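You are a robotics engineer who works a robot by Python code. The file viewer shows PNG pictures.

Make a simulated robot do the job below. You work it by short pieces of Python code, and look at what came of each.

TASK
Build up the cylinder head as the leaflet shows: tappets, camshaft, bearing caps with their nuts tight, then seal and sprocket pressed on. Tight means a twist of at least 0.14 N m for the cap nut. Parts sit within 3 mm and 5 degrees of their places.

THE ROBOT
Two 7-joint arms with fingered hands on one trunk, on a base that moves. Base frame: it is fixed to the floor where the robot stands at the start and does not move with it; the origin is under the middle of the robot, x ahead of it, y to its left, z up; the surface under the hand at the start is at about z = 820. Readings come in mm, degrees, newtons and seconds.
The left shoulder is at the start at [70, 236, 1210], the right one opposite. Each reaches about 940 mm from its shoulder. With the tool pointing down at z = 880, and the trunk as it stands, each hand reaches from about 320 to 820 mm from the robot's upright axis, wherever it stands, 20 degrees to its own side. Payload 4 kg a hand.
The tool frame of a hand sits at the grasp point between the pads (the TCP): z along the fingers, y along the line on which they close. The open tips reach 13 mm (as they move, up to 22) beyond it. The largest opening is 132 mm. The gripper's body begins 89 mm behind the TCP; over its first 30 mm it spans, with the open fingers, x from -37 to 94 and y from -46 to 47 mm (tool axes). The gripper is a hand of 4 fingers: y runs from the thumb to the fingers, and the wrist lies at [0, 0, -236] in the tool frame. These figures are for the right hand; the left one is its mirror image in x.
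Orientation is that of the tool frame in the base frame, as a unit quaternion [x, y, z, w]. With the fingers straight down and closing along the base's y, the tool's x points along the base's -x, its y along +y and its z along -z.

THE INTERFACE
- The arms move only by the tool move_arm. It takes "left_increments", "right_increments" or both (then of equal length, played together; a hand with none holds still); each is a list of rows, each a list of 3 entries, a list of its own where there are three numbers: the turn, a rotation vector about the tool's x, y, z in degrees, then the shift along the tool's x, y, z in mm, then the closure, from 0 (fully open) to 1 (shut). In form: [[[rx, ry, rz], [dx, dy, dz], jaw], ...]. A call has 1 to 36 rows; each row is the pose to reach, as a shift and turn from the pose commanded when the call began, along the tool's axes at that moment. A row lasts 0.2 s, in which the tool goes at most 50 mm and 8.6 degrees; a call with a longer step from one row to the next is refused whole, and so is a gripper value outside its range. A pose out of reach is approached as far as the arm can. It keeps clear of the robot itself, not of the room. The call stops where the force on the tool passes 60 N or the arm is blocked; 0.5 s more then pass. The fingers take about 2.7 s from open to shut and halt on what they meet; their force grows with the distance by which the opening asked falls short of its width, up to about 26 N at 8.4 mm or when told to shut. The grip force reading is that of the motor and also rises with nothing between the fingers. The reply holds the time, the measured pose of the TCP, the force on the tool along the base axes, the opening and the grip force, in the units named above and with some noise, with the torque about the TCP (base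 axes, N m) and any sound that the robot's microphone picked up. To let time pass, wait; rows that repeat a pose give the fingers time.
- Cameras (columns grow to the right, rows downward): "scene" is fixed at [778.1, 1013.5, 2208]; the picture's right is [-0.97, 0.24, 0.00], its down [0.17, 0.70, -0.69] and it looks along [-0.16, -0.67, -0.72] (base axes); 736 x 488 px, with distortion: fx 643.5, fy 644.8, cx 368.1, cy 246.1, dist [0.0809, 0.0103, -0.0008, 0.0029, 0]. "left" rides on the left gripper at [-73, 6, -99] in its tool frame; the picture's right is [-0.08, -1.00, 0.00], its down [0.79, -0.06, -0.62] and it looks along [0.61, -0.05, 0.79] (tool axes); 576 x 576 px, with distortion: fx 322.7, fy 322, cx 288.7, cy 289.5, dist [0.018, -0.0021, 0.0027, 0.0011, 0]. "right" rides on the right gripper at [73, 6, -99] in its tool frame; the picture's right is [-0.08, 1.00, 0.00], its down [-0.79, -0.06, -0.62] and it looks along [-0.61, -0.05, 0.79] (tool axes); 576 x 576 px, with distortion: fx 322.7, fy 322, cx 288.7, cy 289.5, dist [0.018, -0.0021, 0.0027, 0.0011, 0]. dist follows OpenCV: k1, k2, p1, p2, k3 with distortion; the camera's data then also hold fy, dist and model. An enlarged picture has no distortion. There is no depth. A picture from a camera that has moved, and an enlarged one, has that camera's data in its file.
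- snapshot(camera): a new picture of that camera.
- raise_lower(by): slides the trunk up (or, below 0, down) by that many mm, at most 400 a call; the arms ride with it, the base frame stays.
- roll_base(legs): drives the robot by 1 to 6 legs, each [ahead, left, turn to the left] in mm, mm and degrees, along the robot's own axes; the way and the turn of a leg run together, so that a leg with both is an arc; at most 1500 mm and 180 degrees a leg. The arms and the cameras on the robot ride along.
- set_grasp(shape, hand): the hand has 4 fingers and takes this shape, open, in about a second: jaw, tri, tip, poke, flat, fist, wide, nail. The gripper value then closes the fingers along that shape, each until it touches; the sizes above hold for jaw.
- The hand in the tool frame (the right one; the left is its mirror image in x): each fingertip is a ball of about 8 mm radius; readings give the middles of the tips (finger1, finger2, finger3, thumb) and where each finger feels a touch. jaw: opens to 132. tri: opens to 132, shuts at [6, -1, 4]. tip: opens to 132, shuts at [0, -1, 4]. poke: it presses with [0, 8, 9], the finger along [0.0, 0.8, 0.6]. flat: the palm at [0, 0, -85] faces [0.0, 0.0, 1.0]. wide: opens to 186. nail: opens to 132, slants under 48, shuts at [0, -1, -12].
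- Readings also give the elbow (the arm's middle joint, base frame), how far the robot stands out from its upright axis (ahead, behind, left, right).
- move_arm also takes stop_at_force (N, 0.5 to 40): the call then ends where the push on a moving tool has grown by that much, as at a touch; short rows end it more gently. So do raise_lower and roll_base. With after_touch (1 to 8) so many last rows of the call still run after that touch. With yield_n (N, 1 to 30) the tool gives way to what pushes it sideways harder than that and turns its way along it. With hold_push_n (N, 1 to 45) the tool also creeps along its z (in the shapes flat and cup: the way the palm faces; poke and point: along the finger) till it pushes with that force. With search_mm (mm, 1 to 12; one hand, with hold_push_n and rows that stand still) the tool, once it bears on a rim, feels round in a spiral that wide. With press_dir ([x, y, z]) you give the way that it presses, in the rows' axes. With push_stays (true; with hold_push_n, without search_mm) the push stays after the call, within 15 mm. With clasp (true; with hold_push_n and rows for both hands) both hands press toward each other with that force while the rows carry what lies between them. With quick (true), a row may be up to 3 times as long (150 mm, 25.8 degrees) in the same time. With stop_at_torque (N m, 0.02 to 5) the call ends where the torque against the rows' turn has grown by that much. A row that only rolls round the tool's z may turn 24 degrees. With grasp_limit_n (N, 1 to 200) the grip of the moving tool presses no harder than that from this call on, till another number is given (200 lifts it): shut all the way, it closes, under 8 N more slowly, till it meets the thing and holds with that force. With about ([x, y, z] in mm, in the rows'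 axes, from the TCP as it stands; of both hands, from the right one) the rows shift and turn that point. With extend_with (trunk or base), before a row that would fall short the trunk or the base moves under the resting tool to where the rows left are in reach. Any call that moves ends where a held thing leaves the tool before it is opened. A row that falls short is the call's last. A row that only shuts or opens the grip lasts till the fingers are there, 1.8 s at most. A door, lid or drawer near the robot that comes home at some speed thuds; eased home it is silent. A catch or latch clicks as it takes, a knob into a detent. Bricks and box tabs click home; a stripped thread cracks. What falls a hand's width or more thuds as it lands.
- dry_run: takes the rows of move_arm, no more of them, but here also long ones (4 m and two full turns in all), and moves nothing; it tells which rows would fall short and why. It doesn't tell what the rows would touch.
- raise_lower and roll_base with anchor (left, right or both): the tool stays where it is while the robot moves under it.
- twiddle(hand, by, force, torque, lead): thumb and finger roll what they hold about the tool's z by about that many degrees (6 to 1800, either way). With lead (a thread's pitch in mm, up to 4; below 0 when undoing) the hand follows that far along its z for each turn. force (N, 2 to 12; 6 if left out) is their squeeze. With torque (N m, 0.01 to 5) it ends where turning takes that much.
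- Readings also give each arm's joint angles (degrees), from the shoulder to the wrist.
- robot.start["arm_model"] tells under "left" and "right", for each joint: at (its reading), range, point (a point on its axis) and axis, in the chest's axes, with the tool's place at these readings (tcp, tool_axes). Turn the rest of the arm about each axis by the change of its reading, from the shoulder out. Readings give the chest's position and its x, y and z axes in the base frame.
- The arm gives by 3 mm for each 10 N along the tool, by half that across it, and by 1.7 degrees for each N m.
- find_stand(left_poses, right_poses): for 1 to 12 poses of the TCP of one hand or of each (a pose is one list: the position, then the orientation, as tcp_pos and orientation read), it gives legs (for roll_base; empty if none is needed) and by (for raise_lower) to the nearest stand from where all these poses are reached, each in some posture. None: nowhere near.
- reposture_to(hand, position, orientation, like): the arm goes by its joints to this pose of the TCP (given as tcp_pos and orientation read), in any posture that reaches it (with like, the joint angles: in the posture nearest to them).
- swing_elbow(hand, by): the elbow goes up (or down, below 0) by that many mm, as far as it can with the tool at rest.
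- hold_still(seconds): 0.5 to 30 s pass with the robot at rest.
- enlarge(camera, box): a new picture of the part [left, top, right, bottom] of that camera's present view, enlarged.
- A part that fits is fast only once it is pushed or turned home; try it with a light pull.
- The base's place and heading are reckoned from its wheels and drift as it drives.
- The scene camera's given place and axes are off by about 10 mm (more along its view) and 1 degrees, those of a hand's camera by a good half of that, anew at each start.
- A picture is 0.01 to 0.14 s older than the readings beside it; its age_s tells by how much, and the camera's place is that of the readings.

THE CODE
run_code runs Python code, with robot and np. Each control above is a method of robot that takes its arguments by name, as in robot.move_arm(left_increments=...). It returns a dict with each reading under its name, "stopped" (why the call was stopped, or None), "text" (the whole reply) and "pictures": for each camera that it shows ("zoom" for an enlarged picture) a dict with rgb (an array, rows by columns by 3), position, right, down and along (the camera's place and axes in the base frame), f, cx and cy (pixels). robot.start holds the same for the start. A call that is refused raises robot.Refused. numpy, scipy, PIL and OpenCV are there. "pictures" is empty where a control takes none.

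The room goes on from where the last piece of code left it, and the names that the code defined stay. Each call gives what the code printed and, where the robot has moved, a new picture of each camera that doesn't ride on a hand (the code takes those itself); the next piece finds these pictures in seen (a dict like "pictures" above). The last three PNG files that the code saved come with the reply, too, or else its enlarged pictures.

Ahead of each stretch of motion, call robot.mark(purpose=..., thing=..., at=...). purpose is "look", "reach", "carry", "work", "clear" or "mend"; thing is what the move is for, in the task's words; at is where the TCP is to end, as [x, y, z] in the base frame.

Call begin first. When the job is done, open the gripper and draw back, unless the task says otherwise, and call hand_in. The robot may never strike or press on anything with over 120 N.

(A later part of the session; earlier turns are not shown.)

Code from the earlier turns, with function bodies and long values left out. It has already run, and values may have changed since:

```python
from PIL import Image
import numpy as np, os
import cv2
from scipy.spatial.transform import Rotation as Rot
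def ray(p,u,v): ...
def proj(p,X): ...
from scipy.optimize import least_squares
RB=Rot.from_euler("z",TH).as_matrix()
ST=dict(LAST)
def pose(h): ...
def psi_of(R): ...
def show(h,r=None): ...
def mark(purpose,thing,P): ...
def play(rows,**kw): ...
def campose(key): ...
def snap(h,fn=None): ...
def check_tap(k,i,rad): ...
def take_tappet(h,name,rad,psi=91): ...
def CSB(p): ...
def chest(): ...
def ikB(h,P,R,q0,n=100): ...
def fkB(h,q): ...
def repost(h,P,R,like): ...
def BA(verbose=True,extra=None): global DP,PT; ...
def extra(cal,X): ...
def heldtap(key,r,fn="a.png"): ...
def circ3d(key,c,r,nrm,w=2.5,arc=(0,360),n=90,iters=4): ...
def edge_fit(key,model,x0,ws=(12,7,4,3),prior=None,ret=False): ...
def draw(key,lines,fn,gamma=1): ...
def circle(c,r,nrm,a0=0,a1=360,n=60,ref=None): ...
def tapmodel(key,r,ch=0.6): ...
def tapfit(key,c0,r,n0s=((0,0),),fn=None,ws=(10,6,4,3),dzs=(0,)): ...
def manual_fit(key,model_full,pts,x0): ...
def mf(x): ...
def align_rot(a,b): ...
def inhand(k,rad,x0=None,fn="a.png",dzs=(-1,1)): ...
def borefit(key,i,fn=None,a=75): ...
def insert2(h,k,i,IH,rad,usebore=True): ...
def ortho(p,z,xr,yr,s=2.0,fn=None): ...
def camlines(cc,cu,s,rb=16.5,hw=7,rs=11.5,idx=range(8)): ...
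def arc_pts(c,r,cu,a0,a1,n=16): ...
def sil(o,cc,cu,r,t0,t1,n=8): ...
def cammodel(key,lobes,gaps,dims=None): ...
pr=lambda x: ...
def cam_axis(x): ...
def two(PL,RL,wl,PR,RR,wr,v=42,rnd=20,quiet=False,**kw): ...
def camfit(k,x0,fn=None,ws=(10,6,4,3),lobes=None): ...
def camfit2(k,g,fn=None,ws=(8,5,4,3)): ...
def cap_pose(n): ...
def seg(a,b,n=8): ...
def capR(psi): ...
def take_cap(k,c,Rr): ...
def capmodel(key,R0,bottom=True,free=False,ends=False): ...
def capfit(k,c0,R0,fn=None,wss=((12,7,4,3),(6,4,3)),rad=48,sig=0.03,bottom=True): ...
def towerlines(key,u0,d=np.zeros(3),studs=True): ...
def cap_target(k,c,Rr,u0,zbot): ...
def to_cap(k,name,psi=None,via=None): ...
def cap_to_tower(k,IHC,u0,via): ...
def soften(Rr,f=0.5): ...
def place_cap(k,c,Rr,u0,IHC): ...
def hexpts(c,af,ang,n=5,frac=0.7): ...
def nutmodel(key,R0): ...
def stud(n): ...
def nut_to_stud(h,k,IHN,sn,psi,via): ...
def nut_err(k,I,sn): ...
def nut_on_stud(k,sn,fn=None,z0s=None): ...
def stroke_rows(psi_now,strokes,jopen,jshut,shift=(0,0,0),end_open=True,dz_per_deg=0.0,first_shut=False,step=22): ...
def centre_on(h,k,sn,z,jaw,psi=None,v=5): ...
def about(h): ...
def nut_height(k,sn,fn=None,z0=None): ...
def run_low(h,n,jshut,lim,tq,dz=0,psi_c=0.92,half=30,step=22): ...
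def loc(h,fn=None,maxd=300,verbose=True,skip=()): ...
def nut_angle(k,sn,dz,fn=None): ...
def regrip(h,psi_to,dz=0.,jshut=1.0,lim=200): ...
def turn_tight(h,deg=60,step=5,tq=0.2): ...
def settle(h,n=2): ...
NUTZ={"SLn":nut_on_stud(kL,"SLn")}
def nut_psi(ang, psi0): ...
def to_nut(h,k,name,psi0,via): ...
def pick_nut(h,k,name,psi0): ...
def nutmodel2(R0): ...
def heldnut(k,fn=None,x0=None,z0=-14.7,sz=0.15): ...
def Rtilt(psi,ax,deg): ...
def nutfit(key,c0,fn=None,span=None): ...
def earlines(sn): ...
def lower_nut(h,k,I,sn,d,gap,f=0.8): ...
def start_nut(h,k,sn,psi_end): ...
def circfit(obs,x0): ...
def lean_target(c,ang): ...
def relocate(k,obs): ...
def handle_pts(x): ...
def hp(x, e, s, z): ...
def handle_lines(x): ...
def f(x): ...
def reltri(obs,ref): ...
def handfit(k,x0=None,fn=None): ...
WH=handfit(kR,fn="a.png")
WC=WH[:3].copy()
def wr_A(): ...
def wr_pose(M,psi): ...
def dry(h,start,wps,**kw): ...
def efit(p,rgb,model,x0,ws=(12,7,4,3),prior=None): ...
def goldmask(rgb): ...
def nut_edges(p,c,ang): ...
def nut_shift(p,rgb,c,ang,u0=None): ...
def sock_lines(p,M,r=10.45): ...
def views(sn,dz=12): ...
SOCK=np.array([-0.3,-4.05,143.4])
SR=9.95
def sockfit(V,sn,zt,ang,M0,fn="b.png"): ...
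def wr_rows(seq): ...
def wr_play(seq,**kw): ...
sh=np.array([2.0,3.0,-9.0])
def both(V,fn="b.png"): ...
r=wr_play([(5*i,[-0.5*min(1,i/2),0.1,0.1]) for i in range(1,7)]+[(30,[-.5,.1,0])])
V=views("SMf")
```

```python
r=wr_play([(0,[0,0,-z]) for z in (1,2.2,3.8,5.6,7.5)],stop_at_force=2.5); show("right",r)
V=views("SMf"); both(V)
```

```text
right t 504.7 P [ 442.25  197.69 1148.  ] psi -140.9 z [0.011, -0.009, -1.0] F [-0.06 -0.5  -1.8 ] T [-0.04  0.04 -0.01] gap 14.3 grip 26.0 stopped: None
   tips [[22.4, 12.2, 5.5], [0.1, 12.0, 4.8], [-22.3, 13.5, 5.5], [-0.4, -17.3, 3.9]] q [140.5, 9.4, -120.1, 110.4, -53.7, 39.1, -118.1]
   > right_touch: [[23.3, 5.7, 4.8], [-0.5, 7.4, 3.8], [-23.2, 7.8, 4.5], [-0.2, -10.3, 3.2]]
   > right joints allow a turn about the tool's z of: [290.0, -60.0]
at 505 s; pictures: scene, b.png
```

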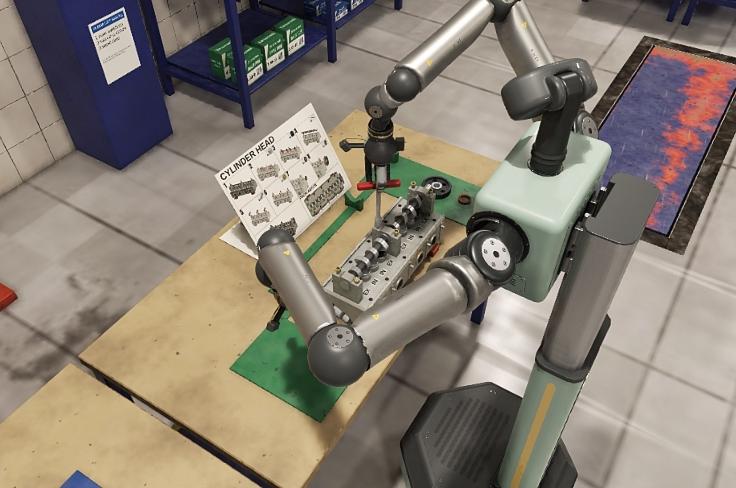

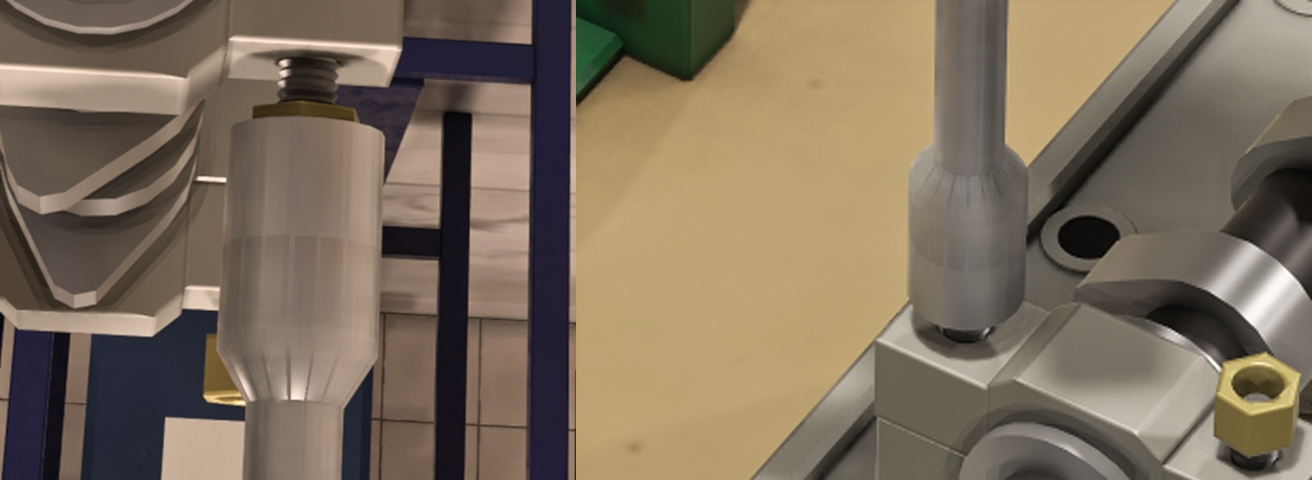

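```python
def ramp(total,step=22.):
    n=int(np.ceil(abs(total)/step+0.9)); w=np.ones(n); w[0]=.55; w[-1]=.55; c=np.cumsum(w); return list(total*c/c[-1])
try:
    r=wr_play([(d,[0,0,-1.25*d/360]) for d in ramp(280)],stop_at_torque=0.15); print("tilted axis ok")
except robot.Refused as e:
    print("refused",e); r=None
if r:
    show("right",r); V=views("SMf"); both(V)
```

```text
tilted axis ok
right t 508.1 P [ 442.92  200.25 1147.6 ] psi -61.2 z [0.009, 0.009, -1.0] F [-1.42  0.26 -0.8 ] T [-0.09  0.05  0.01] gap 13.6 grip 25.9 stopped: None
   tips [[23.3, 11.2, 5.3], [0.1, 12.0, 4.8], [-23.1, 13.9, 3.7], [0.2, -18.3, 3.5]] q [127.9, 13.8, -105.2, 108.1, -72.2, 32.2, 156.6]
   > right_touch: [[23.2, 6.0, 4.6], [-0.6, 7.1, 4.0], [-22.9, 6.9, 4.5], [0.3, -11.1, 3.7]]
   > right joints allow a turn about the tool's z of: [10.0, -350.0]
at 508 s; pictures: scene, b.png
```

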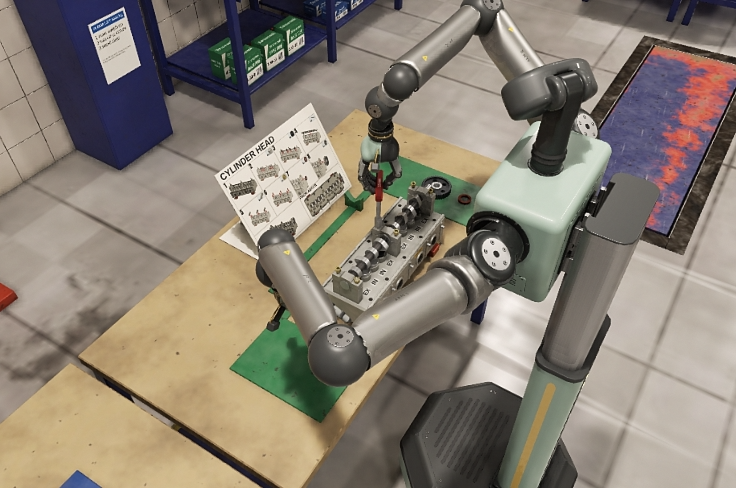

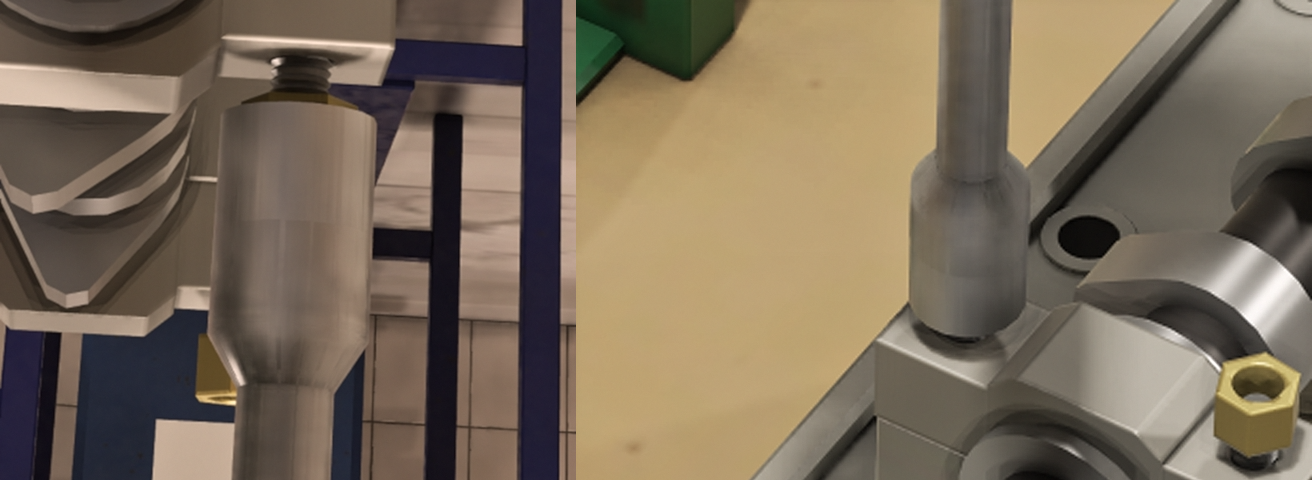

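```python
def lift_back(back=302,up=10.5,sh=(0,0)):
    s=np.array([sh[0],sh[1],0.]); rp=ramp(-back)
    return wr_play([(0,[0,0,up*.45]),(0,[0,0,up*.9]),(0,[0,0,up])]+[(d,np.array([0,0,up])+s*d/rp[-1]) for d in rp])
r=lift_back(); show("right",r)
V=views("SMf"); X=sockfit(V,"SMf",1011.2,30,np.r_[stud("SMf")[:2],1013.5])
kR=snap("right"); WH=handfit(kR,WH)
```

```text
right t 512.1 P [ 443.02  198.2  1157.  ] psi -119.1 z [0.02, -0.007, -1.0] F [-0.8   1.33 -2.4 ] T [-0.01 -0.02  0.03] gap 13.2 grip 26.3 stopped: None
   tips [[22.8, 10.7, 4.4], [0.1, 12.0, 4.8], [-23.1, 13.9, 3.7], [0.2, -18.3, 3.5]] q [147.8, 6.0, -127.7, 111.3, -41.9, 42.7, -135.7]
   > right_touch: [[23.7, 4.3, 5.1], [0.5, 6.3, 3.7], [-23.4, 6.8, 5.9], [0.3, -12.0, 4.2]]
   > right joints allow a turn about the tool's z of: [320.0, -40.0]
SMf mouth - nut top [-2.56  5.27  3.27] ['ang 36.7 qn 0.82 qs 0.79', 'ang 32.8 qn 0.94 qs 0.84']
handle in hand [ 0.61 -3.25  2.43] rot [-2.23 -0.26 -2.49] q 0.98
at 512 s; pictures: scene, b.png
```

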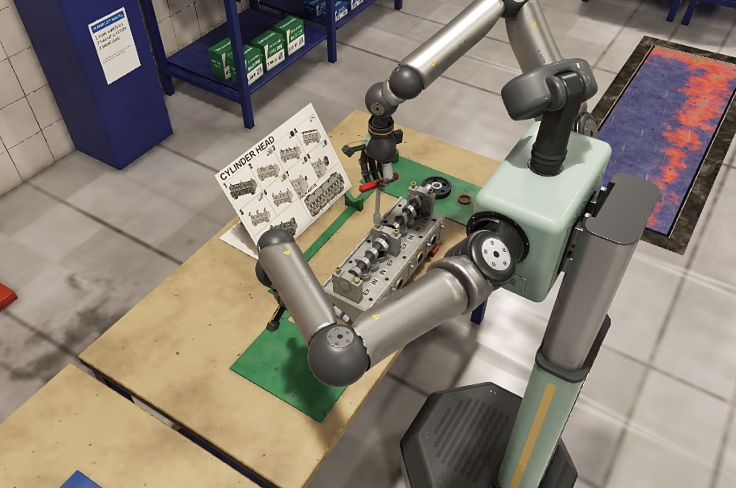

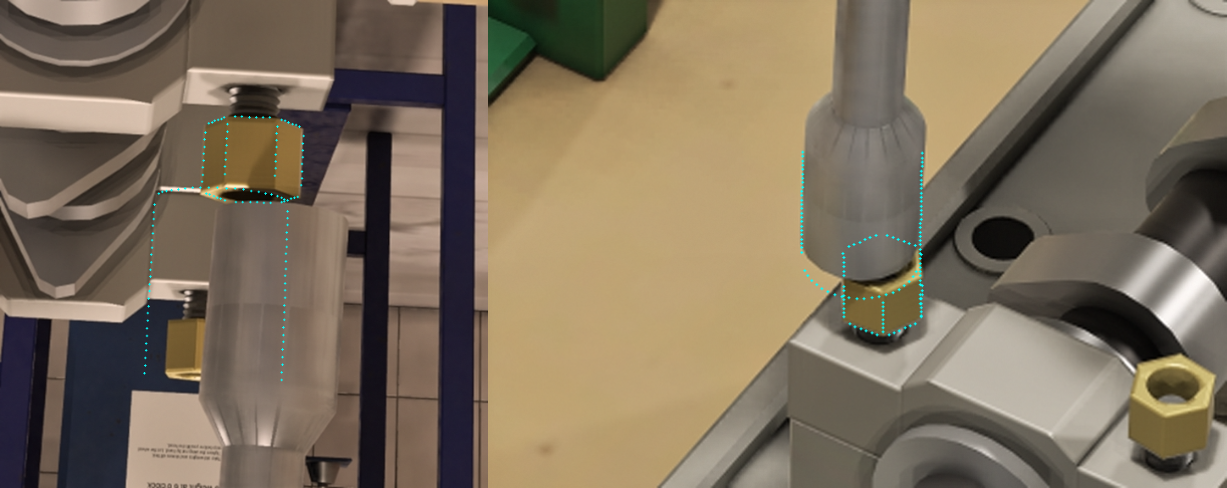

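```python
def sock_lines(p,M,ax=(0,0,1),r=9.95):
    ax=np.array(ax,float); v=p["position"]-M; e1=v-ax*(v@ax); e1/=np.linalg.norm(e1); e2=np.cross(ax,e1); t=np.radians(np.linspace(-75,75,26))
    L=[M+r*(np.cos(t)[:,None]*e1+np.sin(t)[:,None]*e2)]
    for s_ in(-1,1): L.append(seg(M+s_*r*e2+ax*1,M+s_*r*e2+ax*26,26))
    return L
def gridmatch(rgb,lines,ru=90,rv=50):
    im=np.sqrt(cv2.GaussianBlur(np.asarray(rgb).astype(np.float32),(0,0),2.0)+4)
    gx=cv2.Sobel(im,cv2.CV_32F,1,0,ksize=3); gy=cv2.Sobel(im,cv2.CV_32F,0,1,ksize=3); Hh,Wd=im.shape[:2]
    du,dv=np.meshgrid(np.arange(-ru,ru+1,1.5),np.arange(-rv,rv+1,1.5)); S=[]
    for L in lines:
        T=np.gradient(L,axis=0); T/=np.linalg.norm(T,axis=1,keepdims=True); s=np.zeros(du.shape)
        for (u,v),(tx,ty) in zip(L,T):
            mx,my=(du+u).astype(np.float32),(dv+v).astype(np.float32); a=cv2.remap(gx,mx,my,cv2.INTER_LINEAR); b=cv2.remap(gy,mx,my,cv2.INTER_LINEAR)
            g=np.linalg.norm(-ty*a+tx*b,axis=2)-np.linalg.norm(tx*a+ty*b,axis=2); s+=np.clip(g,0,4)
        S.append(s/len(L))
    S=np.array(S); T=np.sqrt(S+.05).sum(0); out=[]
    for n in range(4):
        j,i=np.unravel_index(T.argmax(),T.shape); out.append((du[j,i],dv[j,i],T[j,i])); T[np.hypot(du-du[j,i],dv-dv[j,i])<7]=0
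    return out
def sockfit(V,sn,zt,ang,M0,ax=(0,0,1),fn="b.png"):
    c=np.r_[stud(sn)[:2],zt]; M0=np.array(M0,float); ims=[]; cand=[]; nuts=[]
    for p,rgb in V:
        xn,qn,Ln=nut_shift(p,rgb,c,ang); nuts.append((xn,qn,Ln)); L0=[proj(p,l)+xn[:2] for l in sock_lines(p,M0,ax)]; cs=[]
        for du,dv,sc in gridmatch(rgb,L0):
            xs,qs=efit(p,rgb,lambda x:[l+x for l in L0],[du,dv],ws=(5,3)); cs.append((xs,qs,sc,L0))
        cand.append(cs)
    best=None
    for c0 in cand[0]:
        for c1 in cand[1]:
            A=np.zeros((3,3)); b=np.zeros(3); rays=[]
            for (p,_),cc,w in zip(V,(c0,c1),(1,.6)):
                o,d=ray(p,*(proj(p,M0)[0]+cc[0])); Mx=w*(np.eye(3)-np.outer(d,d)); A+=Mx; b+=Mx@o; rays.append((o,d))
            X=np.linalg.solve(A,b); res=sum(np.linalg.norm(np.cross(X-o,d)) for o,d in rays); sc=c0[2]+c1[2]-1.0*max(0,res-.3)
            if best is None or sc>best[0]: best=(sc,X,res,c0,c1)
    sc,X,res,c0,c1=best
    for (p,rgb),cc,nu in zip(V,(c0,c1),nuts):
        im=np.asarray(rgb).astype(np.uint8).copy()
        for l in nu[2]+[l+cc[0] for l in cc[3]]:
            for uu,vv in l: cv2.circle(im,(int(round(uu)),int(round(vv))),1,(0,255,255),-1)
        ims.append(cv2.resize(im,(int(im.shape[1]*400/im.shape[0]),400)))
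    Image.fromarray(np.hstack(ims)).save(fn); angs=[ang+n[0][2] for n in nuts]
    SF.update(res=res,q=min(c0[1],c1[1]),qn=min(n[1] for n in nuts),ang=float(np.average(angs,weights=[2,1])),angs=angs)
    print(sn,"mouth - nut top",X-c,"res %.2f q %.2f %.2f nut ang %.1f %.1f q %.2f %.2f"%(res,c0[1],c1[1],*angs,nuts[0][1],nuts[1][1])); return X
SF={}
X=sockfit(V,"SMf",1011.2,33,np.r_[stud("SMf")[:2],1013.5])
kR=loc("right",maxd=420); P,R=campose(kR); print(R.T@(X-P), WH[:3]+Rot.from_rotvec(WH[3:]).apply([0,0,141]))
```

```text
SMf mouth - nut top [ 4.02 -0.34  2.43] res 0.16 q 0.60 0.65 nut ang 36.7 32.8 q 0.82 0.94
R59 marks ['N0', 'N1', 'F1', 'F2', 'F3'] corr [ 0.49 -0.74  0.28] sdz 0.47 res 0.20 TCP(head) [   0.45   29.71 1157.32] psi -119.0 z [0.019, -0.007, -1.0]
[ -0.    -0.31 143.71] [  0.1    2.25 143.32]
at 512 s; pictures: b.png
```

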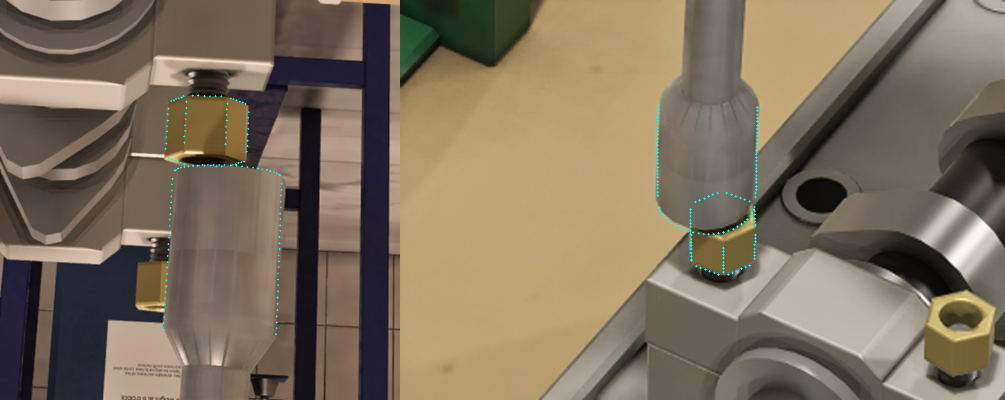

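```python
WST={}
def wr_measure(sn,zt,ang,zm,update=True):
    global SOCK,WC,WH,kR,V
    kR=loc("right",maxd=420,verbose=False); P,R=campose(kR); WH=handfit(kR,WH); WC=WH[:3].copy()
    a=R@(WC-SOCK); a/=np.linalg.norm(a)
    V=views(sn); X=sockfit(V,sn,zt,ang,np.r_[stud(sn)[:2],zm],ax=a)
    if update: SOCK=R.T@(X-P)
    a=R@(WC-SOCK); a/=np.linalg.norm(a); print("   sock",SOCK,"lean",np.degrees(a[:2]),"psi %.1f"%psi_of(R)); WST.update(P=P,R=R,X=X,a=a); return X
def psi_for(ang,near):   # tool heading at which the socket's flats match the nut
    b=ang+30.2+np.degrees(WH[5]); return b+60*np.round((near-b)/60)
def wr_align(sn,z,ang,f=1.0,v=3.0):
    P,R=WST["P"],WST["R"]; a=WST["a"]; ax=np.cross(a,[0,0,1.]); ang_=np.linalg.norm(ax)
    Rn=Rot.from_rotvec(ax*(f if ang_>np.radians(.35) else 0)).as_matrix()@R; ps=psi_of(Rn); Rn=Rot.from_euler("z",psi_for(ang,ps)-ps,degrees=True).as_matrix()@Rn
    M=np.r_[stud(sn)[:2],z]; d=M-WST["X"]; n=max(2,int(np.ceil(np.linalg.norm(d)/v))); rv=np.degrees(Rot.from_matrix(R.T@Rn).as_rotvec())
    n=max(n,int(np.ceil(np.linalg.norm(rv)/7)))
    return play({"right":[[(rv*t).tolist(),(R.T@d*t).tolist(),1.0] for t in np.linspace(0,1,n+1)[1:]]},about=[float(v) for v in SOCK])
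SOCK=R.T@(X-P); WC=WH[:3].copy(); a=R@(WC-SOCK); a/=np.linalg.norm(a); WST.update(P=P,R=R,X=X,a=a); print(np.degrees(a[:2]))
r=wr_align("SMf",1011.2+2.0,35.4)
X=wr_measure("SMf",1011.2,35.4,1013.2)
```

```text
[-2.03  1.18]
handle in hand [ 0.65 -3.19  2.38] rot [-2.62 -0.12 -2.52] q 0.98
SMf mouth - nut top [ 1.26 -4.43  1.62] res 2.58 q 0.86 0.97 nut ang 36.7 30.2 q 0.84 0.78
   sock [ -2.62   3.23 143.57] lean [-0.68  1.4 ] psi -117.3
at 513 s; pictures: scene, b.png
```

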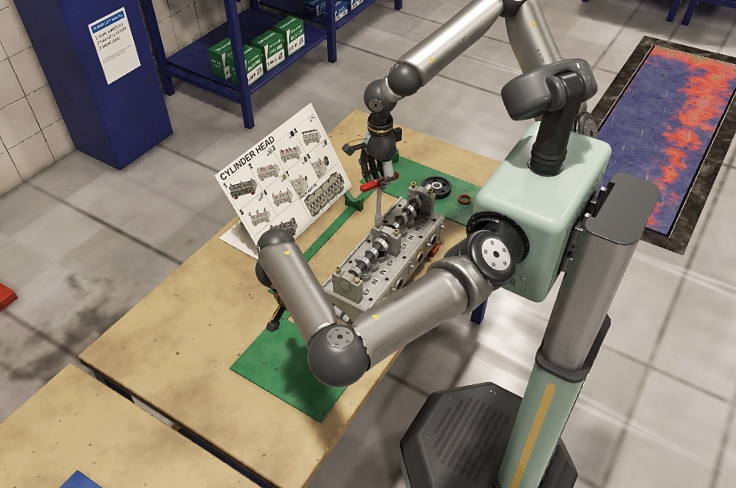

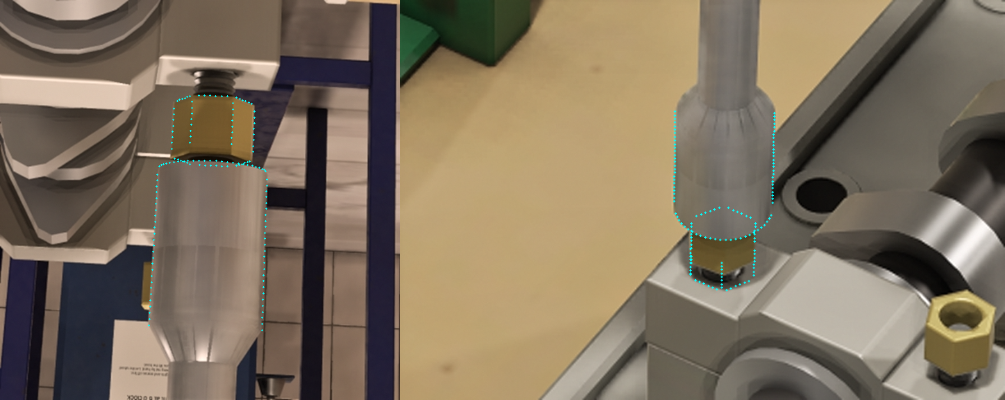

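```python
NZ={k:float(v[0]) for k,v in NUTZ.items()}; NANG={k:float(v[1]) for k,v in NUTZ.items()}; NZ["SLn"]=1006.0; SSH={}; ims=[]
for sn in ("SLf","SLn","SMn","SRf","SRn"):
    Vv=views(sn); row=[]
    for i,(p,rgb) in enumerate(Vv):
        x,q,L=nut_shift(p,rgb,np.r_[stud(sn)[:2],NZ[sn]],NANG[sn]); print(sn,i,x,"q %.2f"%q)
        if i==1: SSH[sn]=x[:2]
        im=np.asarray(rgb).astype(np.uint8).copy()
        for l in L:
            for uu,vv in l: cv2.circle(im,(int(round(uu)),int(round(vv))),1,(0,255,255),-1)
        if i==1: im=im[:,125:611]
        row.append(cv2.resize(im,(300,300)))
    ims.append(np.vstack(row))
Image.fromarray(np.hstack(ims)).save("a.png")
```

```text
SLf 0 [2.73 1.27 0.57] q 0.84
SLf 1 [  5.75 -46.24  -1.15] q 0.99
SLn 0 [7.19 8.42 0.21] q 0.85
SLn 1 [ -0.94 -46.32  -0.14] q 0.88
SMn 0 [6.65 1.28 1.08] q 0.74
SMn 1 [ 12.29 -28.45   1.01] q 0.94
SRf 0 [-2.69 -1.96 19.95] q 0.82
SRf 1 [ 29.39 -16.25  -5.97] q 0.97
SRn 0 [ 7.07 -1.66 -0.02] q 0.88
SRn 1 [ 24.57 -12.35  -2.09] q 0.93
at 513 s; pictures: a.png
```

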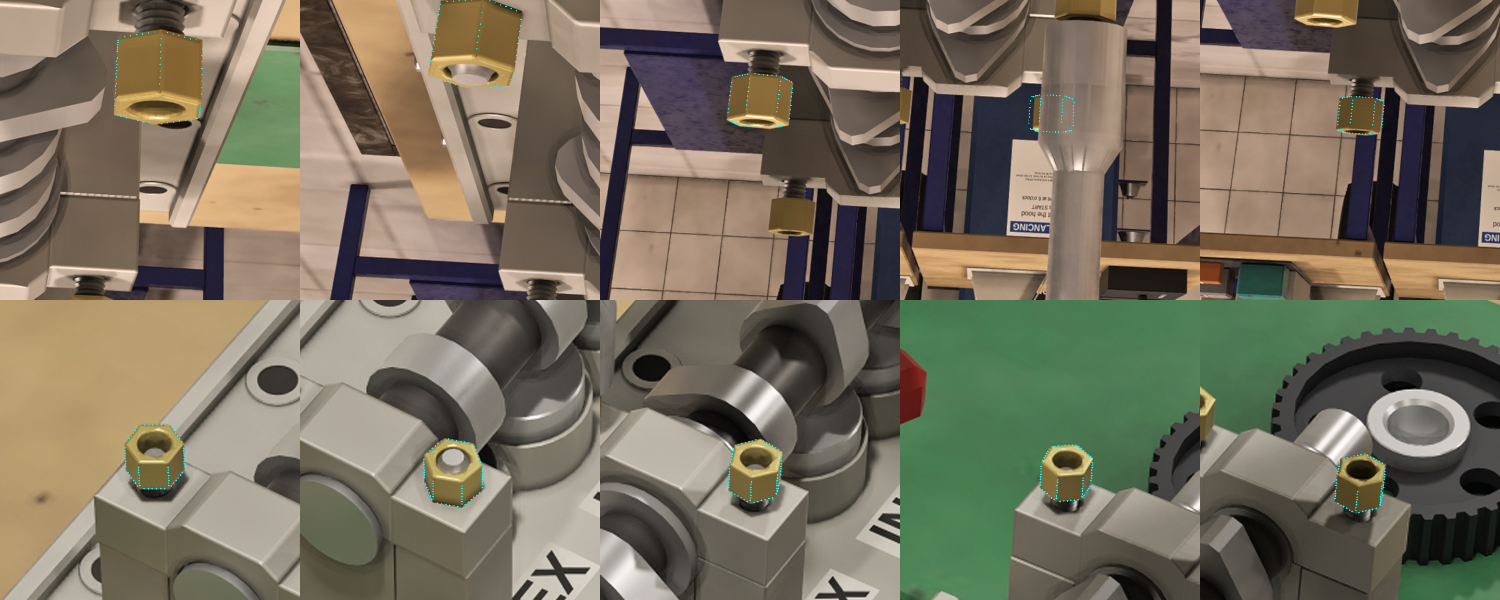

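```python
SSH["SMf"]=SSH["SMn"]+np.array([5.8,-2.0]); NZ["SMf"]=1011.2; NANG["SMf"]=36.0
def sockfit(V,sn,zt,ang,M0,ax=(0,0,1),fn="b.png"):
    c=np.r_[stud(sn)[:2],zt]; M0=np.array(M0,float); ims=[]; cand=[]; nuts=[]
    for i,(p,rgb) in enumerate(V):
        if i==0: xn,qn,Ln=nut_shift(p,rgb,c,ang)
        else:
            xn=np.r_[SSH[sn],0]; qn=1; top,bot,vis=nut_edges(p,c,ang+nuts[0][0][2]); Ln=[proj(p,seg(bot[j],bot[j+1],7))+xn[:2] for j in range(6) if vis[j]]
        nuts.append((xn,qn,Ln)); L0=[proj(p,l)+xn[:2] for l in sock_lines(p,M0,ax)]; cs=[]
        for du,dv,sc in gridmatch(rgb,L0):
            xs,qs=efit(p,rgb,lambda x:[l+x for l in L0],[du,dv],ws=(5,3)); cs.append((xs,qs,sc,L0))
        cand.append(cs)
    best=None
    for c0 in cand[0]:
        for c1 in cand[1]:
            A=np.zeros((3,3)); b=np.zeros(3); rays=[]
            for (p,_),cc,w in zip(V,(c0,c1),(1,.6)):
                o,d=ray(p,*(proj(p,M0)[0]+cc[0])); Mx=w*(np.eye(3)-np.outer(d,d)); A+=Mx; b+=Mx@o; rays.append((o,d))
            X=np.linalg.solve(A,b); res=sum(np.linalg.norm(np.cross(X-o,d)) for o,d in rays); sc=c0[2]+c1[2]-1.0*max(0,res-.3)
            if best is None or sc>best[0]: best=(sc,X,res,c0,c1)
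    sc,X,res,c0,c1=best
    for (p,rgb),cc,nu in zip(V,(c0,c1),nuts):
        im=np.asarray(rgb).astype(np.uint8).copy()
        for l in nu[2]+[l+cc[0] for l in cc[3]]:
            for uu,vv in l: cv2.circle(im,(int(round(uu)),int(round(vv))),1,(0,255,255),-1)
        ims.append(cv2.resize(im,(int(im.shape[1]*400/im.shape[0]),400)))
    Image.fromarray(np.hstack(ims)).save(fn)
    SF.update(res=res,q=min(c0[1],c1[1]),qn=nuts[0][1],ang=ang+nuts[0][0][2])
    print(sn,"mouth - nut top",X-c,"res %.2f q %.2f %.2f nut ang %.1f q %.2f"%(res,c0[1],c1[1],SF["ang"],SF["qn"])); return X
SOCK=np.array([0,-0.3,143.7]); X=wr_measure("SMf",1011.2,36,1013.2)
```

```text
handle in hand [ 0.64 -3.2   2.4 ] rot [-2.61 -0.13 -2.51] q 0.97
SMf mouth - nut top [ 0.3  -1.22  1.78] res 0.26 q 0.86 0.96 nut ang 36.8 q 0.81
   sock [ -0.21   0.9  143.48] lean [-0.3  0.1] psi -117.3
at 513 s; pictures: b.png
```

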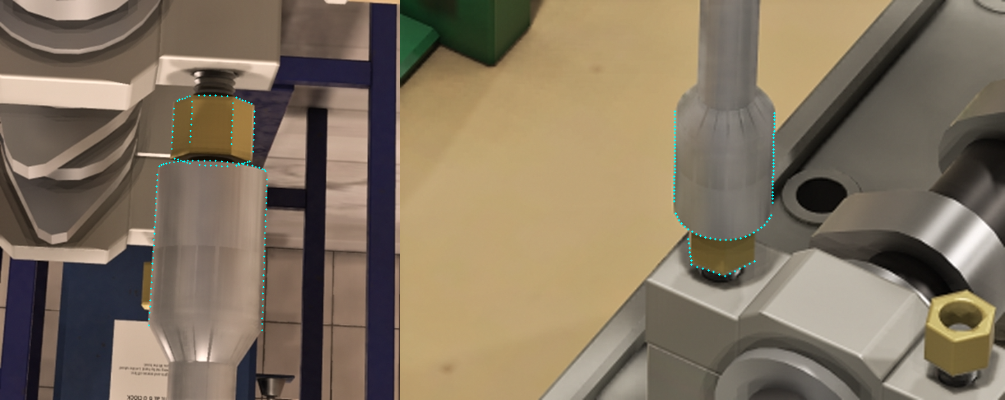

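```python
def wr_seat(sn,X,depth=7.5,dpsi=0.0):
    d=np.r_[stud(sn)[:2],NZ[sn]]-X; g=-d[2]; l=np.r_[d[:2],0]; zs=[max(g-0.8,0.3)]+([max(g-0.5,0.4)] if np.linalg.norm(l)>0.8 else [])+[g+0.8,g+2.6,g+5,g+depth]
    r=wr_play([(-dpsi,l+[0,0,-z]) for z in zs],stop_at_force=3.0); F=RB.T@np.array(ST["right_contact_force"]); print("   seat t %.1f z %.1f F"%(ST["time"],pose("right")[0][2]),F,"STOP" if r["stopped"] else ""); return r
def wr_stroke(sn,deg,tq=0.15,step=22):
    p0=psi_of(pose("right")[1]); q0=ST["right_joint angles"][6]
    r=wr_play([(d,[0,0,-1.25*d/360]) for d in ramp(deg,step)],stop_at_torque=tq); p1=psi_of(pose("right")[1]); done=(p0-p1)%360
    if done>deg+20: done-=360
    T=RB.T@np.array(ST["right_ft_torque"]); F=RB.T@np.array(ST["right_contact_force"])
    print("   stroke t %.1f turned %.1f psi %.1f F"%(ST["time"],done,p1),F,"T",T,"tips",[t[1] for t in ST["right_fingertips"]],"J7",ST["right_joint angles"][6],r["stopped"] or ""); 
    for ln in r["text"].split("\n"):
        if "sound" in ln or "hear" in ln or "crack" in ln or "click" in ln: print("   >>",ln)
    eff=max(0,done-4); NZ[sn]-=1.25*eff/360; NANG[sn]=(NANG[sn]-eff)%60; return r,done
r=wr_seat("SMf",X)
if not r["stopped"]:
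    r,done=wr_stroke("SMf",298); kR=snap("right"); WH=handfit(kR,WH)
    r=lift_back(301,10); print([t[1] for t in ST["right_fingertips"]]); X=wr_measure("SMf",NZ["SMf"],NANG["SMf"],NZ["SMf"]+2.5)
```

```text
seat t 514.8 z 1148.7 F [ 1.06 -0.2  -1.9 ] 
   stroke t 518.3 turned 297.8 psi -55.0 F [-0.43  0.56 -0.3 ] T [-0.04 -0.03  0.01] tips [11.1, 12.0, 13.9, -18.3] J7 149.7 
handle in hand [ 0.57 -3.32  2.5 ] rot [-1.68 -0.7  -2.54] q 1.00
[10.8, 12.0, 13.9, -18.3]
handle in hand [ 0.61 -3.13  2.49] rot [-1.76 -0.5  -2.43] q 0.99
SMf mouth - nut top [-1.06  0.43  2.8 ] res 0.63 q 0.86 0.94 nut ang 43.8 q 0.78
   sock [ -1.2    0.13 144.47] lean [0.25 0.27] psi -114.1
at 522 s; pictures: scene, b.png
```

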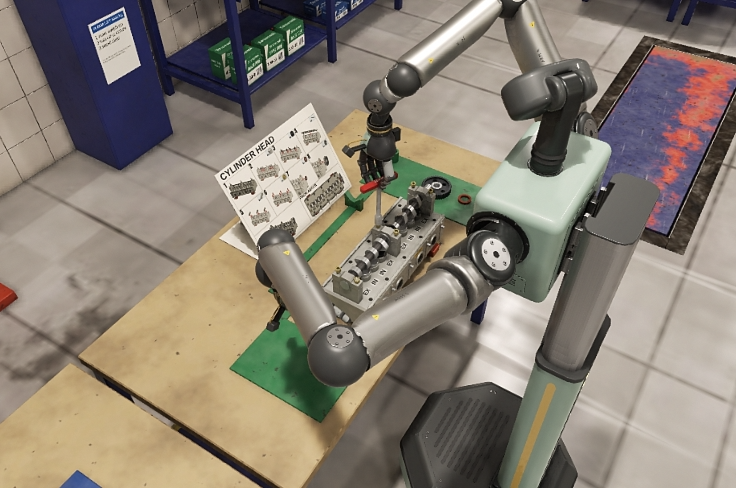

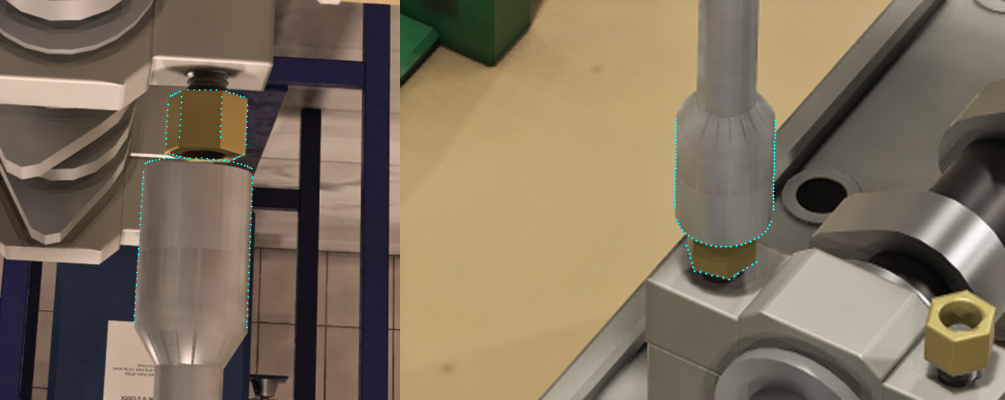

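```python
def wr_reseat(sn,X,depth=7.5):
    """from just above the nut: stand upright if needed, then lower; returns True when the socket is on"""
    for attempt in range(3):
        if SF["qn"]>0.6 and abs((SF["ang"]-NANG[sn]+30)%60-30)<14: NANG[sn]=SF["ang"]%60
        e=X[:2]-stud(sn)[:2]
        if SF["res"]>1.2 or SF["q"]<0.45: print("   unsure fit"); return False
        if np.degrees(np.linalg.norm(WST["a"][:2]))>1.1 or np.linalg.norm(e)>2.6:
            wr_align(sn,NZ[sn]+2.2,NANG[sn]); X=wr_measure(sn,NZ[sn],NANG[sn],NZ[sn]+2.2); continue
        ps=psi_of(WST["R"]); r=wr_seat(sn,X,depth,psi_for(NANG[sn],ps)-ps); return not r["stopped"]
    return False
def wr_cycles(sn,X,n,deg=304):
    for i in range(n):
        if not wr_reseat(sn,X): return None
        r,done=wr_stroke(sn,deg)
        if r["stopped"]: return None
        lift_back(305,10); X=wr_measure(sn,NZ[sn],NANG[sn],NZ[sn]+2.6)
    return X
X=wr_cycles("SMf",X,3); print(NZ,NANG)
```

```text
seat t 523.9 z 1147.5 F [ 0.49  0.22 -1.2 ] 
   stroke t 527.3 turned 303.8 psi -52.3 F [ 1.06  0.23 -0.4 ] T [ 0.   -0.03 -0.02] tips [10.9, 12.0, 12.3, -18.3] J7 145.9 
handle in hand [ 0.62 -2.91  2.54] rot [-1.11 -0.97 -2.3 ] q 0.96
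SMf mouth - nut top [-1.73 -0.62  2.34] res 0.20 q 0.95 0.95 nut ang 46.5 q 0.78
   sock [ -1.92  -1.86 144.08] lean [1.31 0.23] psi -107.6
handle in hand [ 0.55 -2.97  2.67] rot [-0.87 -1.06 -2.3 ] q 0.99
SMf mouth - nut top [0.2  0.12 2.01] res 0.24 q 0.85 0.92 nut ang 46.3 q 0.82
   sock [ -2.07  -1.95 143.02] lean [-0.28 -0.05] psi -105.4
   seat t 533.7 z 1146.7 F [-0.13 -0.57 -1.8 ] 
   stroke t 537.3 turned 303.9 psi -49.8 F [-0.37  0.77 -0.6 ] T [ 0.04 -0.04  0.  ] tips [10.9, 12.0, 12.3, -17.1] J7 144.0 
handle in hand [ 0.56 -2.83  2.68] rot [-0.4  -1.27 -2.3 ] q 0.98
SMf mouth - nut top [-1.74  0.1   3.72] res 0.12 q 0.83 0.95 nut ang 48.2 q 0.72
   sock [ -2.68  -3.18 143.76] lean [0.38 0.29] psi -104.8
   seat t 542.9 z 1143.8 F [ 0.34  0.78 -1.3 ] 
   stroke t 546.4 turned 304.1 psi -48.0 F [-0.28 -0.29 -1.1 ] T [-0.02 -0.05  0.01] tips [10.9, 12.0, 12.3, -17.1] J7 142.4 
handle in hand [ 0.6  -2.87  2.69] rot [-0.23 -1.37 -2.43] q 0.98
SMf mouth - nut top [-1.41  0.54  2.54] res 0.46 q 0.92 0.87 nut ang 49.8 q 0.74
   sock [ -2.33  -4.18 142.2 ] lean [0.81 0.08] psi -102.9
{'SLn': 1006.0, 'SLf': 1012.4075666464694, 'SMn': 1012.315250790002, 'SRn': 1012.3425754277844, 'SMf': np.float64(1007.0557784145815), 'SRf': 1012.2518400531158} {'SLn': 50.28911028924358, 'SLf': 2.9645754125762704, 'SMn': 20.611747882541305, 'SRn': 23.01822233900768, 'SMf': np.float64(48.13906418698747), 'SRf': 14.626837521266518}
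at 550 s; pictures: scene, b.png
```

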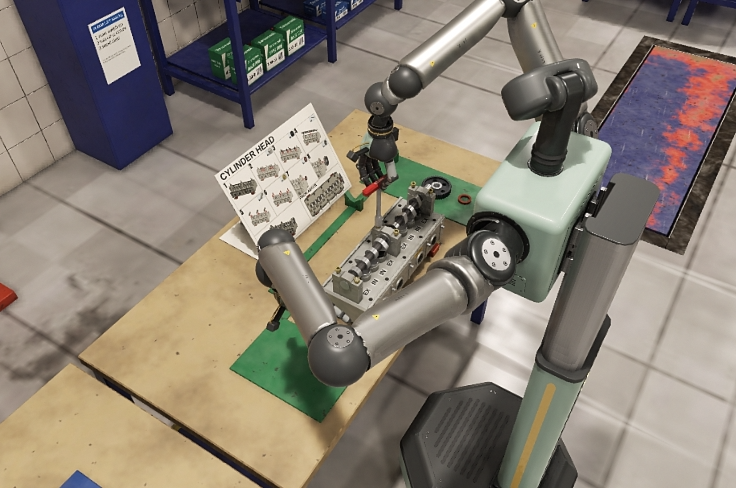

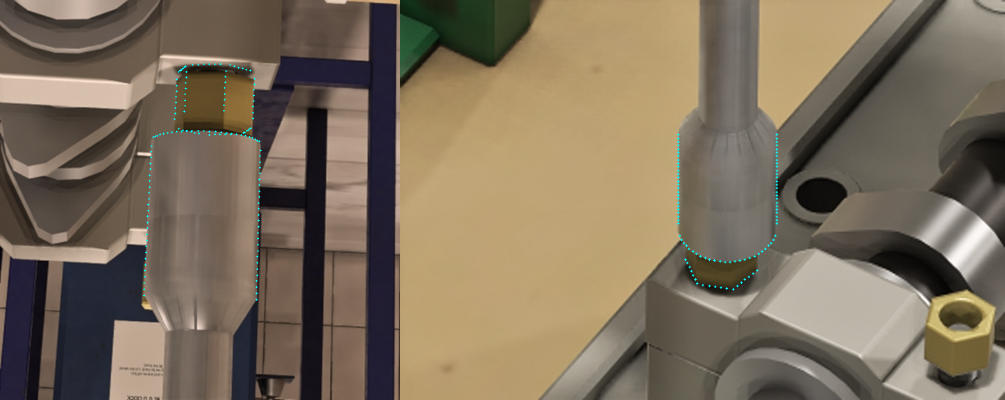

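```python
def wr_slow(sn,deg,step,tq):
    p0=psi_of(pose("right")[1]); n=int(np.ceil(deg/step))
    r=wr_play([(d,[0,0,-1.25*d/360*.7]) for d in np.linspace(0,deg,n+1)[1:]],stop_at_torque=tq); p1=psi_of(pose("right")[1]); done=(p0-p1+20)%360-20
    T=RB.T@np.array(ST["right_ft_torque"]); F=RB.T@np.array(ST["right_contact_force"])
    print("   slow t %.1f turned %.1f psi %.1f F"%(ST["time"],done,p1),F,"T",T,"tips",[t[1] for t in ST["right_fingertips"]],"J7",ST["right_joint angles"][6],r["stopped"] or "")
    for ln in r["text"].split("\n"):
        if "sound" in ln or "hear" in ln or "crack" in ln or "click" in ln: print("   >>",ln)
    NZ[sn]-=1.25*done/360; NANG[sn]=(NANG[sn]-done)%60; return r,done
X2=X-[0,0,1.0]
if wr_reseat("SMf",X2,7.0):
    r,done=wr_stroke("SMf",190,tq=0.1)
    if not r["stopped"]: r,done=wr_slow("SMf",122,6,0.08)
V=views("SMf"); both(V); print(NZ["SMf"])
```

```text
seat t 551.9 z 1144.5 F [-0.37  0.77 -1.7 ] 
   stroke t 554.4 turned 190.0 psi 67.5 F [ 0.64  0.08 -0.1 ] T [ 0.04 -0.05  0.03] tips [10.9, 12.0, 12.3, -17.1] J7 27.2 
   slow t 559.0 turned 121.9 psi -54.4 F [ 0.99 -0.13 -3.2 ] T [-0.02 -0.04  0.05] tips [10.9, 12.0, 12.3, -17.1] J7 148.8 
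1005.9866273947205
at 559 s; pictures: scene, b.png
```

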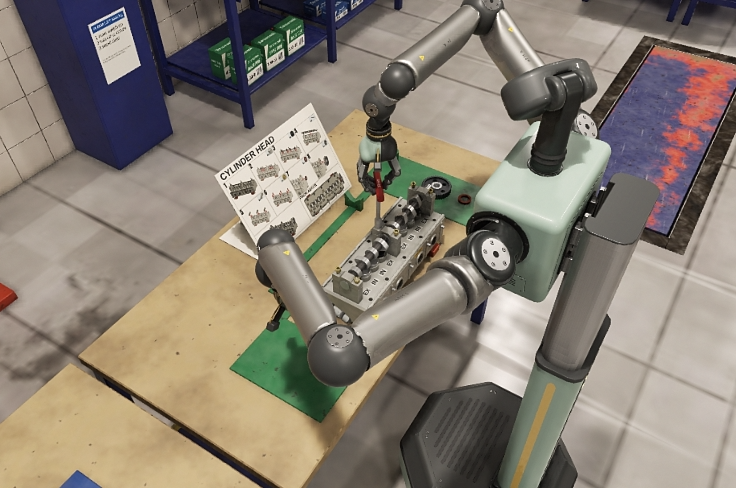

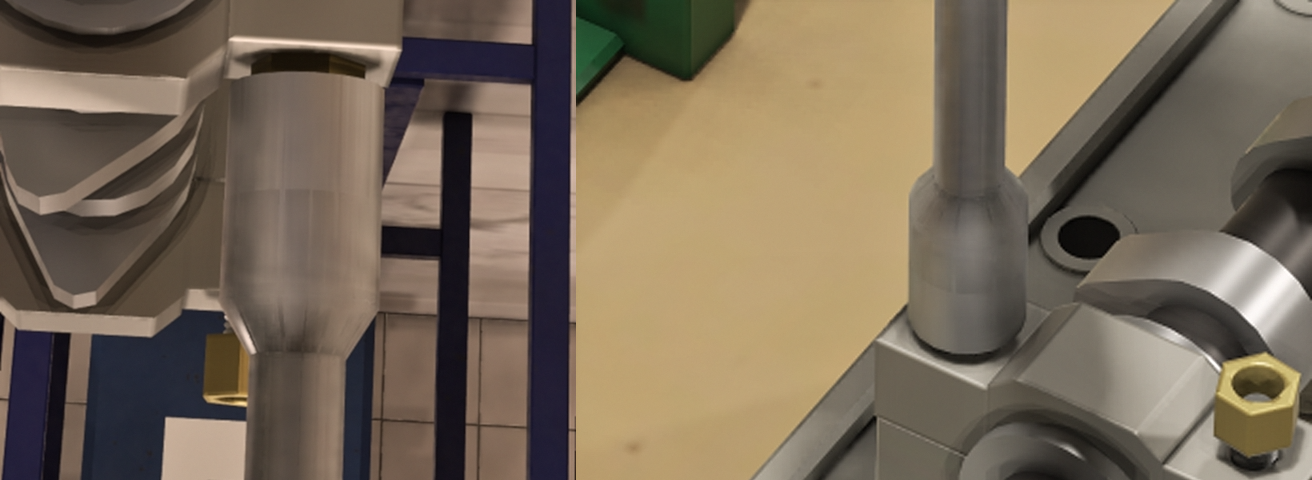

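```python
r,done=wr_slow("SMf",15,3,0.15); print(r["text"][-1500:])
```

```text
slow t 560.3 turned 15.2 psi -69.6 F [-0.43  0.42 -0.6 ] T [-0.06 -0.02  0.03] tips [10.9, 12.0, 12.3, -17.1] J7 163.5 
time: 560.3
left_tcp_pos: [684.3, 82.9, 1024.0]
left_orientation: [-0.375, 0.91, -0.064, -0.163]
left_contact_force: [-0.2, 0.4, 0.3]
left_ft_torque: [0.03, 0.01, 0.01]
left_finger_gap: 118.3
left_grip_force: 0.1
left_shape: nail
left_fingertips: [[-23.5, 102.8, -13.3], [-0.8, 68.0, 5.7], [22.5, 103.3, -12.3], [0.1, -69.7, 3.9]]
left_joint angles: [121.7, 77.8, -121.7, 117.2, -73.8, 21.2, -49.2]
left_elbow: [663.0, 430.5, 1337.6]
right_tcp_pos: [452.5, -182.3, 1143.9]
right_orientation: [0.845, 0.534, 0.009, -0.01]
right_contact_force: [0.0, 0.6, -0.6]
right_ft_torque: [-0.06, 0.03, 0.03]
right_finger_gap: 13.6
right_grip_force: 25.9
right_shape: jaw
right_fingertips: [[23.4, 10.9, 5.0], [0.1, 12.0, 4.8], [-23.5, 12.3, 4.9], [0.8, -17.1, 4.0]]
right_touch: [[23.1, 5.4, 5.3], [0.8, 7.0, 3.5], [-22.8, 8.8, 5.4], [-0.2, -11.5, 4.2]]
right_joint angles: [127.1, 14.5, -106.0, 107.1, -71.5, 33.1, 163.5]
right_elbow: [177.2, -307.5, 1501.6]
right joints allow a turn about the tool's z of: [10.0, -350.0]
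trunk travel left (down, up): [-778.0, 162.0]
robot x, y, heading: [140.6, 146.8, -45.4]
stands out: [514.0, 288.0, 646.0, 355.0]
chest position: [147.1, 144.0, 1297.0]
chest axes: [[0.7043, -0.7098, -0.0031], [0.7098, 0.7044, -0.0015], [0.0032, -0.0011, 1.0]]
at 560 s; pictures: scene
```

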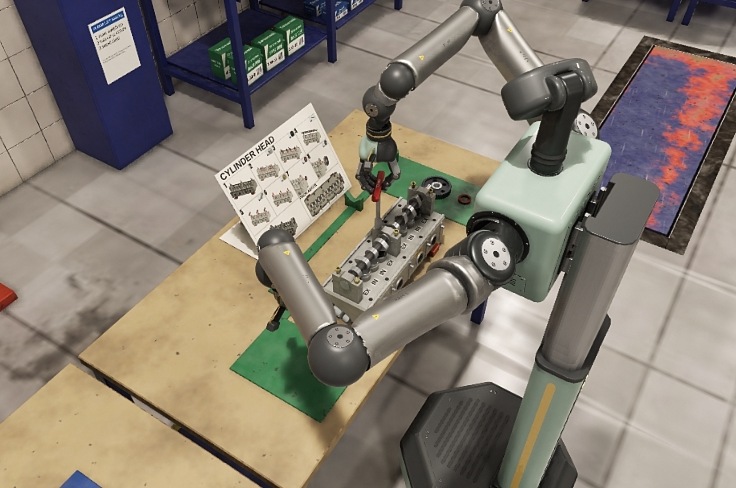

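```python
def sockfit(V,sn,zt,ang,M0,ax=(0,0,1),fn="b.png"):
    c=np.r_[stud(sn)[:2],zt]; M0=np.array(M0,float); ims=[]; cand=[]; nuts=[]
    for i,(p,rgb) in enumerate(V):
        if i==0: xn,qn,Ln=nut_shift(p,rgb,c,ang)
        else:
            xn=np.r_[SSH[sn],0]; qn=1; top,bot,vis=nut_edges(p,c,ang+nuts[0][0][2]); Ln=[proj(p,seg(bot[j],bot[j+1],7))+xn[:2] for j in range(6) if vis[j]]
        nuts.append((xn,qn,Ln)); L0=[proj(p,l)+xn[:2] for l in sock_lines(p,M0,ax)]; cs=[]
        for du,dv,sc in gridmatch(rgb,L0):
            xs,qs=efit(p,rgb,lambda x:[l+x for l in L0],[du,dv],ws=(5,3)); cs.append((xs,qs,sc,L0))
        cand.append(cs)
    J=[np.array([proj(p,M0+e)[0]-proj(p,M0)[0] for e in np.eye(3)]).T for p,_ in V]; best=None
    for c0 in cand[0]:
        for c1 in cand[1]:
            A=np.vstack([J[0],J[1],[0,0,1]]); b=np.r_[c0[0],c1[0],0]; w=1/(np.linalg.norm(A,axis=1)*np.array([.12,.5,.2,.2,.6]))
            s=least_squares(lambda x:(A@x-b)*w,np.zeros(3),loss="soft_l1",f_scale=1.2); res=np.linalg.norm(s.fun)*.2; sc=c0[2]+c1[2]-1.0*max(0,res-.4)
            if best is None or sc>best[0]: best=(sc,M0+s.x,res,c0,c1)
    sc,X,res,c0,c1=best
    for (p,rgb),cc,nu in zip(V,(c0,c1),nuts):
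        im=np.asarray(rgb).astype(np.uint8).copy()
        for l in nu[2]+[l+cc[0] for l in cc[3]]:
            for uu,vv in l: cv2.circle(im,(int(round(uu)),int(round(vv))),1,(0,255,255),-1)
        ims.append(cv2.resize(im,(int(im.shape[1]*400/im.shape[0]),400)))
    Image.fromarray(np.hstack(ims)).save(fn)
    SF.update(res=res,q=min(c0[1],c1[1]),qn=nuts[0][1],ang=ang+nuts[0][0][2])
    print(sn,"mouth - nut top",X-c,"res %.2f q %.2f %.2f nut ang %.1f q %.2f"%(res,c0[1],c1[1],SF["ang"],SF["qn"])); return X
def wr_measure(sn,zt,ang,zm=None):
    global SOCK,WC,WH,kR,V
    kR=loc("right",maxd=420,verbose=False); P,R=campose(kR); WH=handfit(kR,WH); WC=WH[:3].copy(); SOCK[2]=WC[2]+141.05
    a=R@(WC-SOCK); a/=np.linalg.norm(a)
    V=views(sn); X=sockfit(V,sn,zt,ang,np.r_[stud(sn)[:2],(P+R@SOCK)[2]],ax=a)
    SOCK=R.T@(X-P)
    a=R@(WC-SOCK); a/=np.linalg.norm(a); print("   sock",SOCK,"lean",np.degrees(a[:2]),"psi %.1f"%psi_of(R)); WST.update(P=P,R=R,X=X,a=a); return X
lift_back(305,10,sh=(1.0,0)); X=wr_measure("SMf",NZ["SMf"],NANG["SMf"])
```

```text
handle in hand [ 0.76 -2.9   2.49] rot [-0.59 -1.13 -2.7 ] q 0.99
SMf mouth - nut top [ 1.19 -0.94  2.94] res 0.10 q 0.90 0.92 nut ang 29.0 q 0.91
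   sock [ -2.64  -4.06 143.62] lean [0.63 0.17] psi -124.4
at 564 s; pictures: scene, b.png
```

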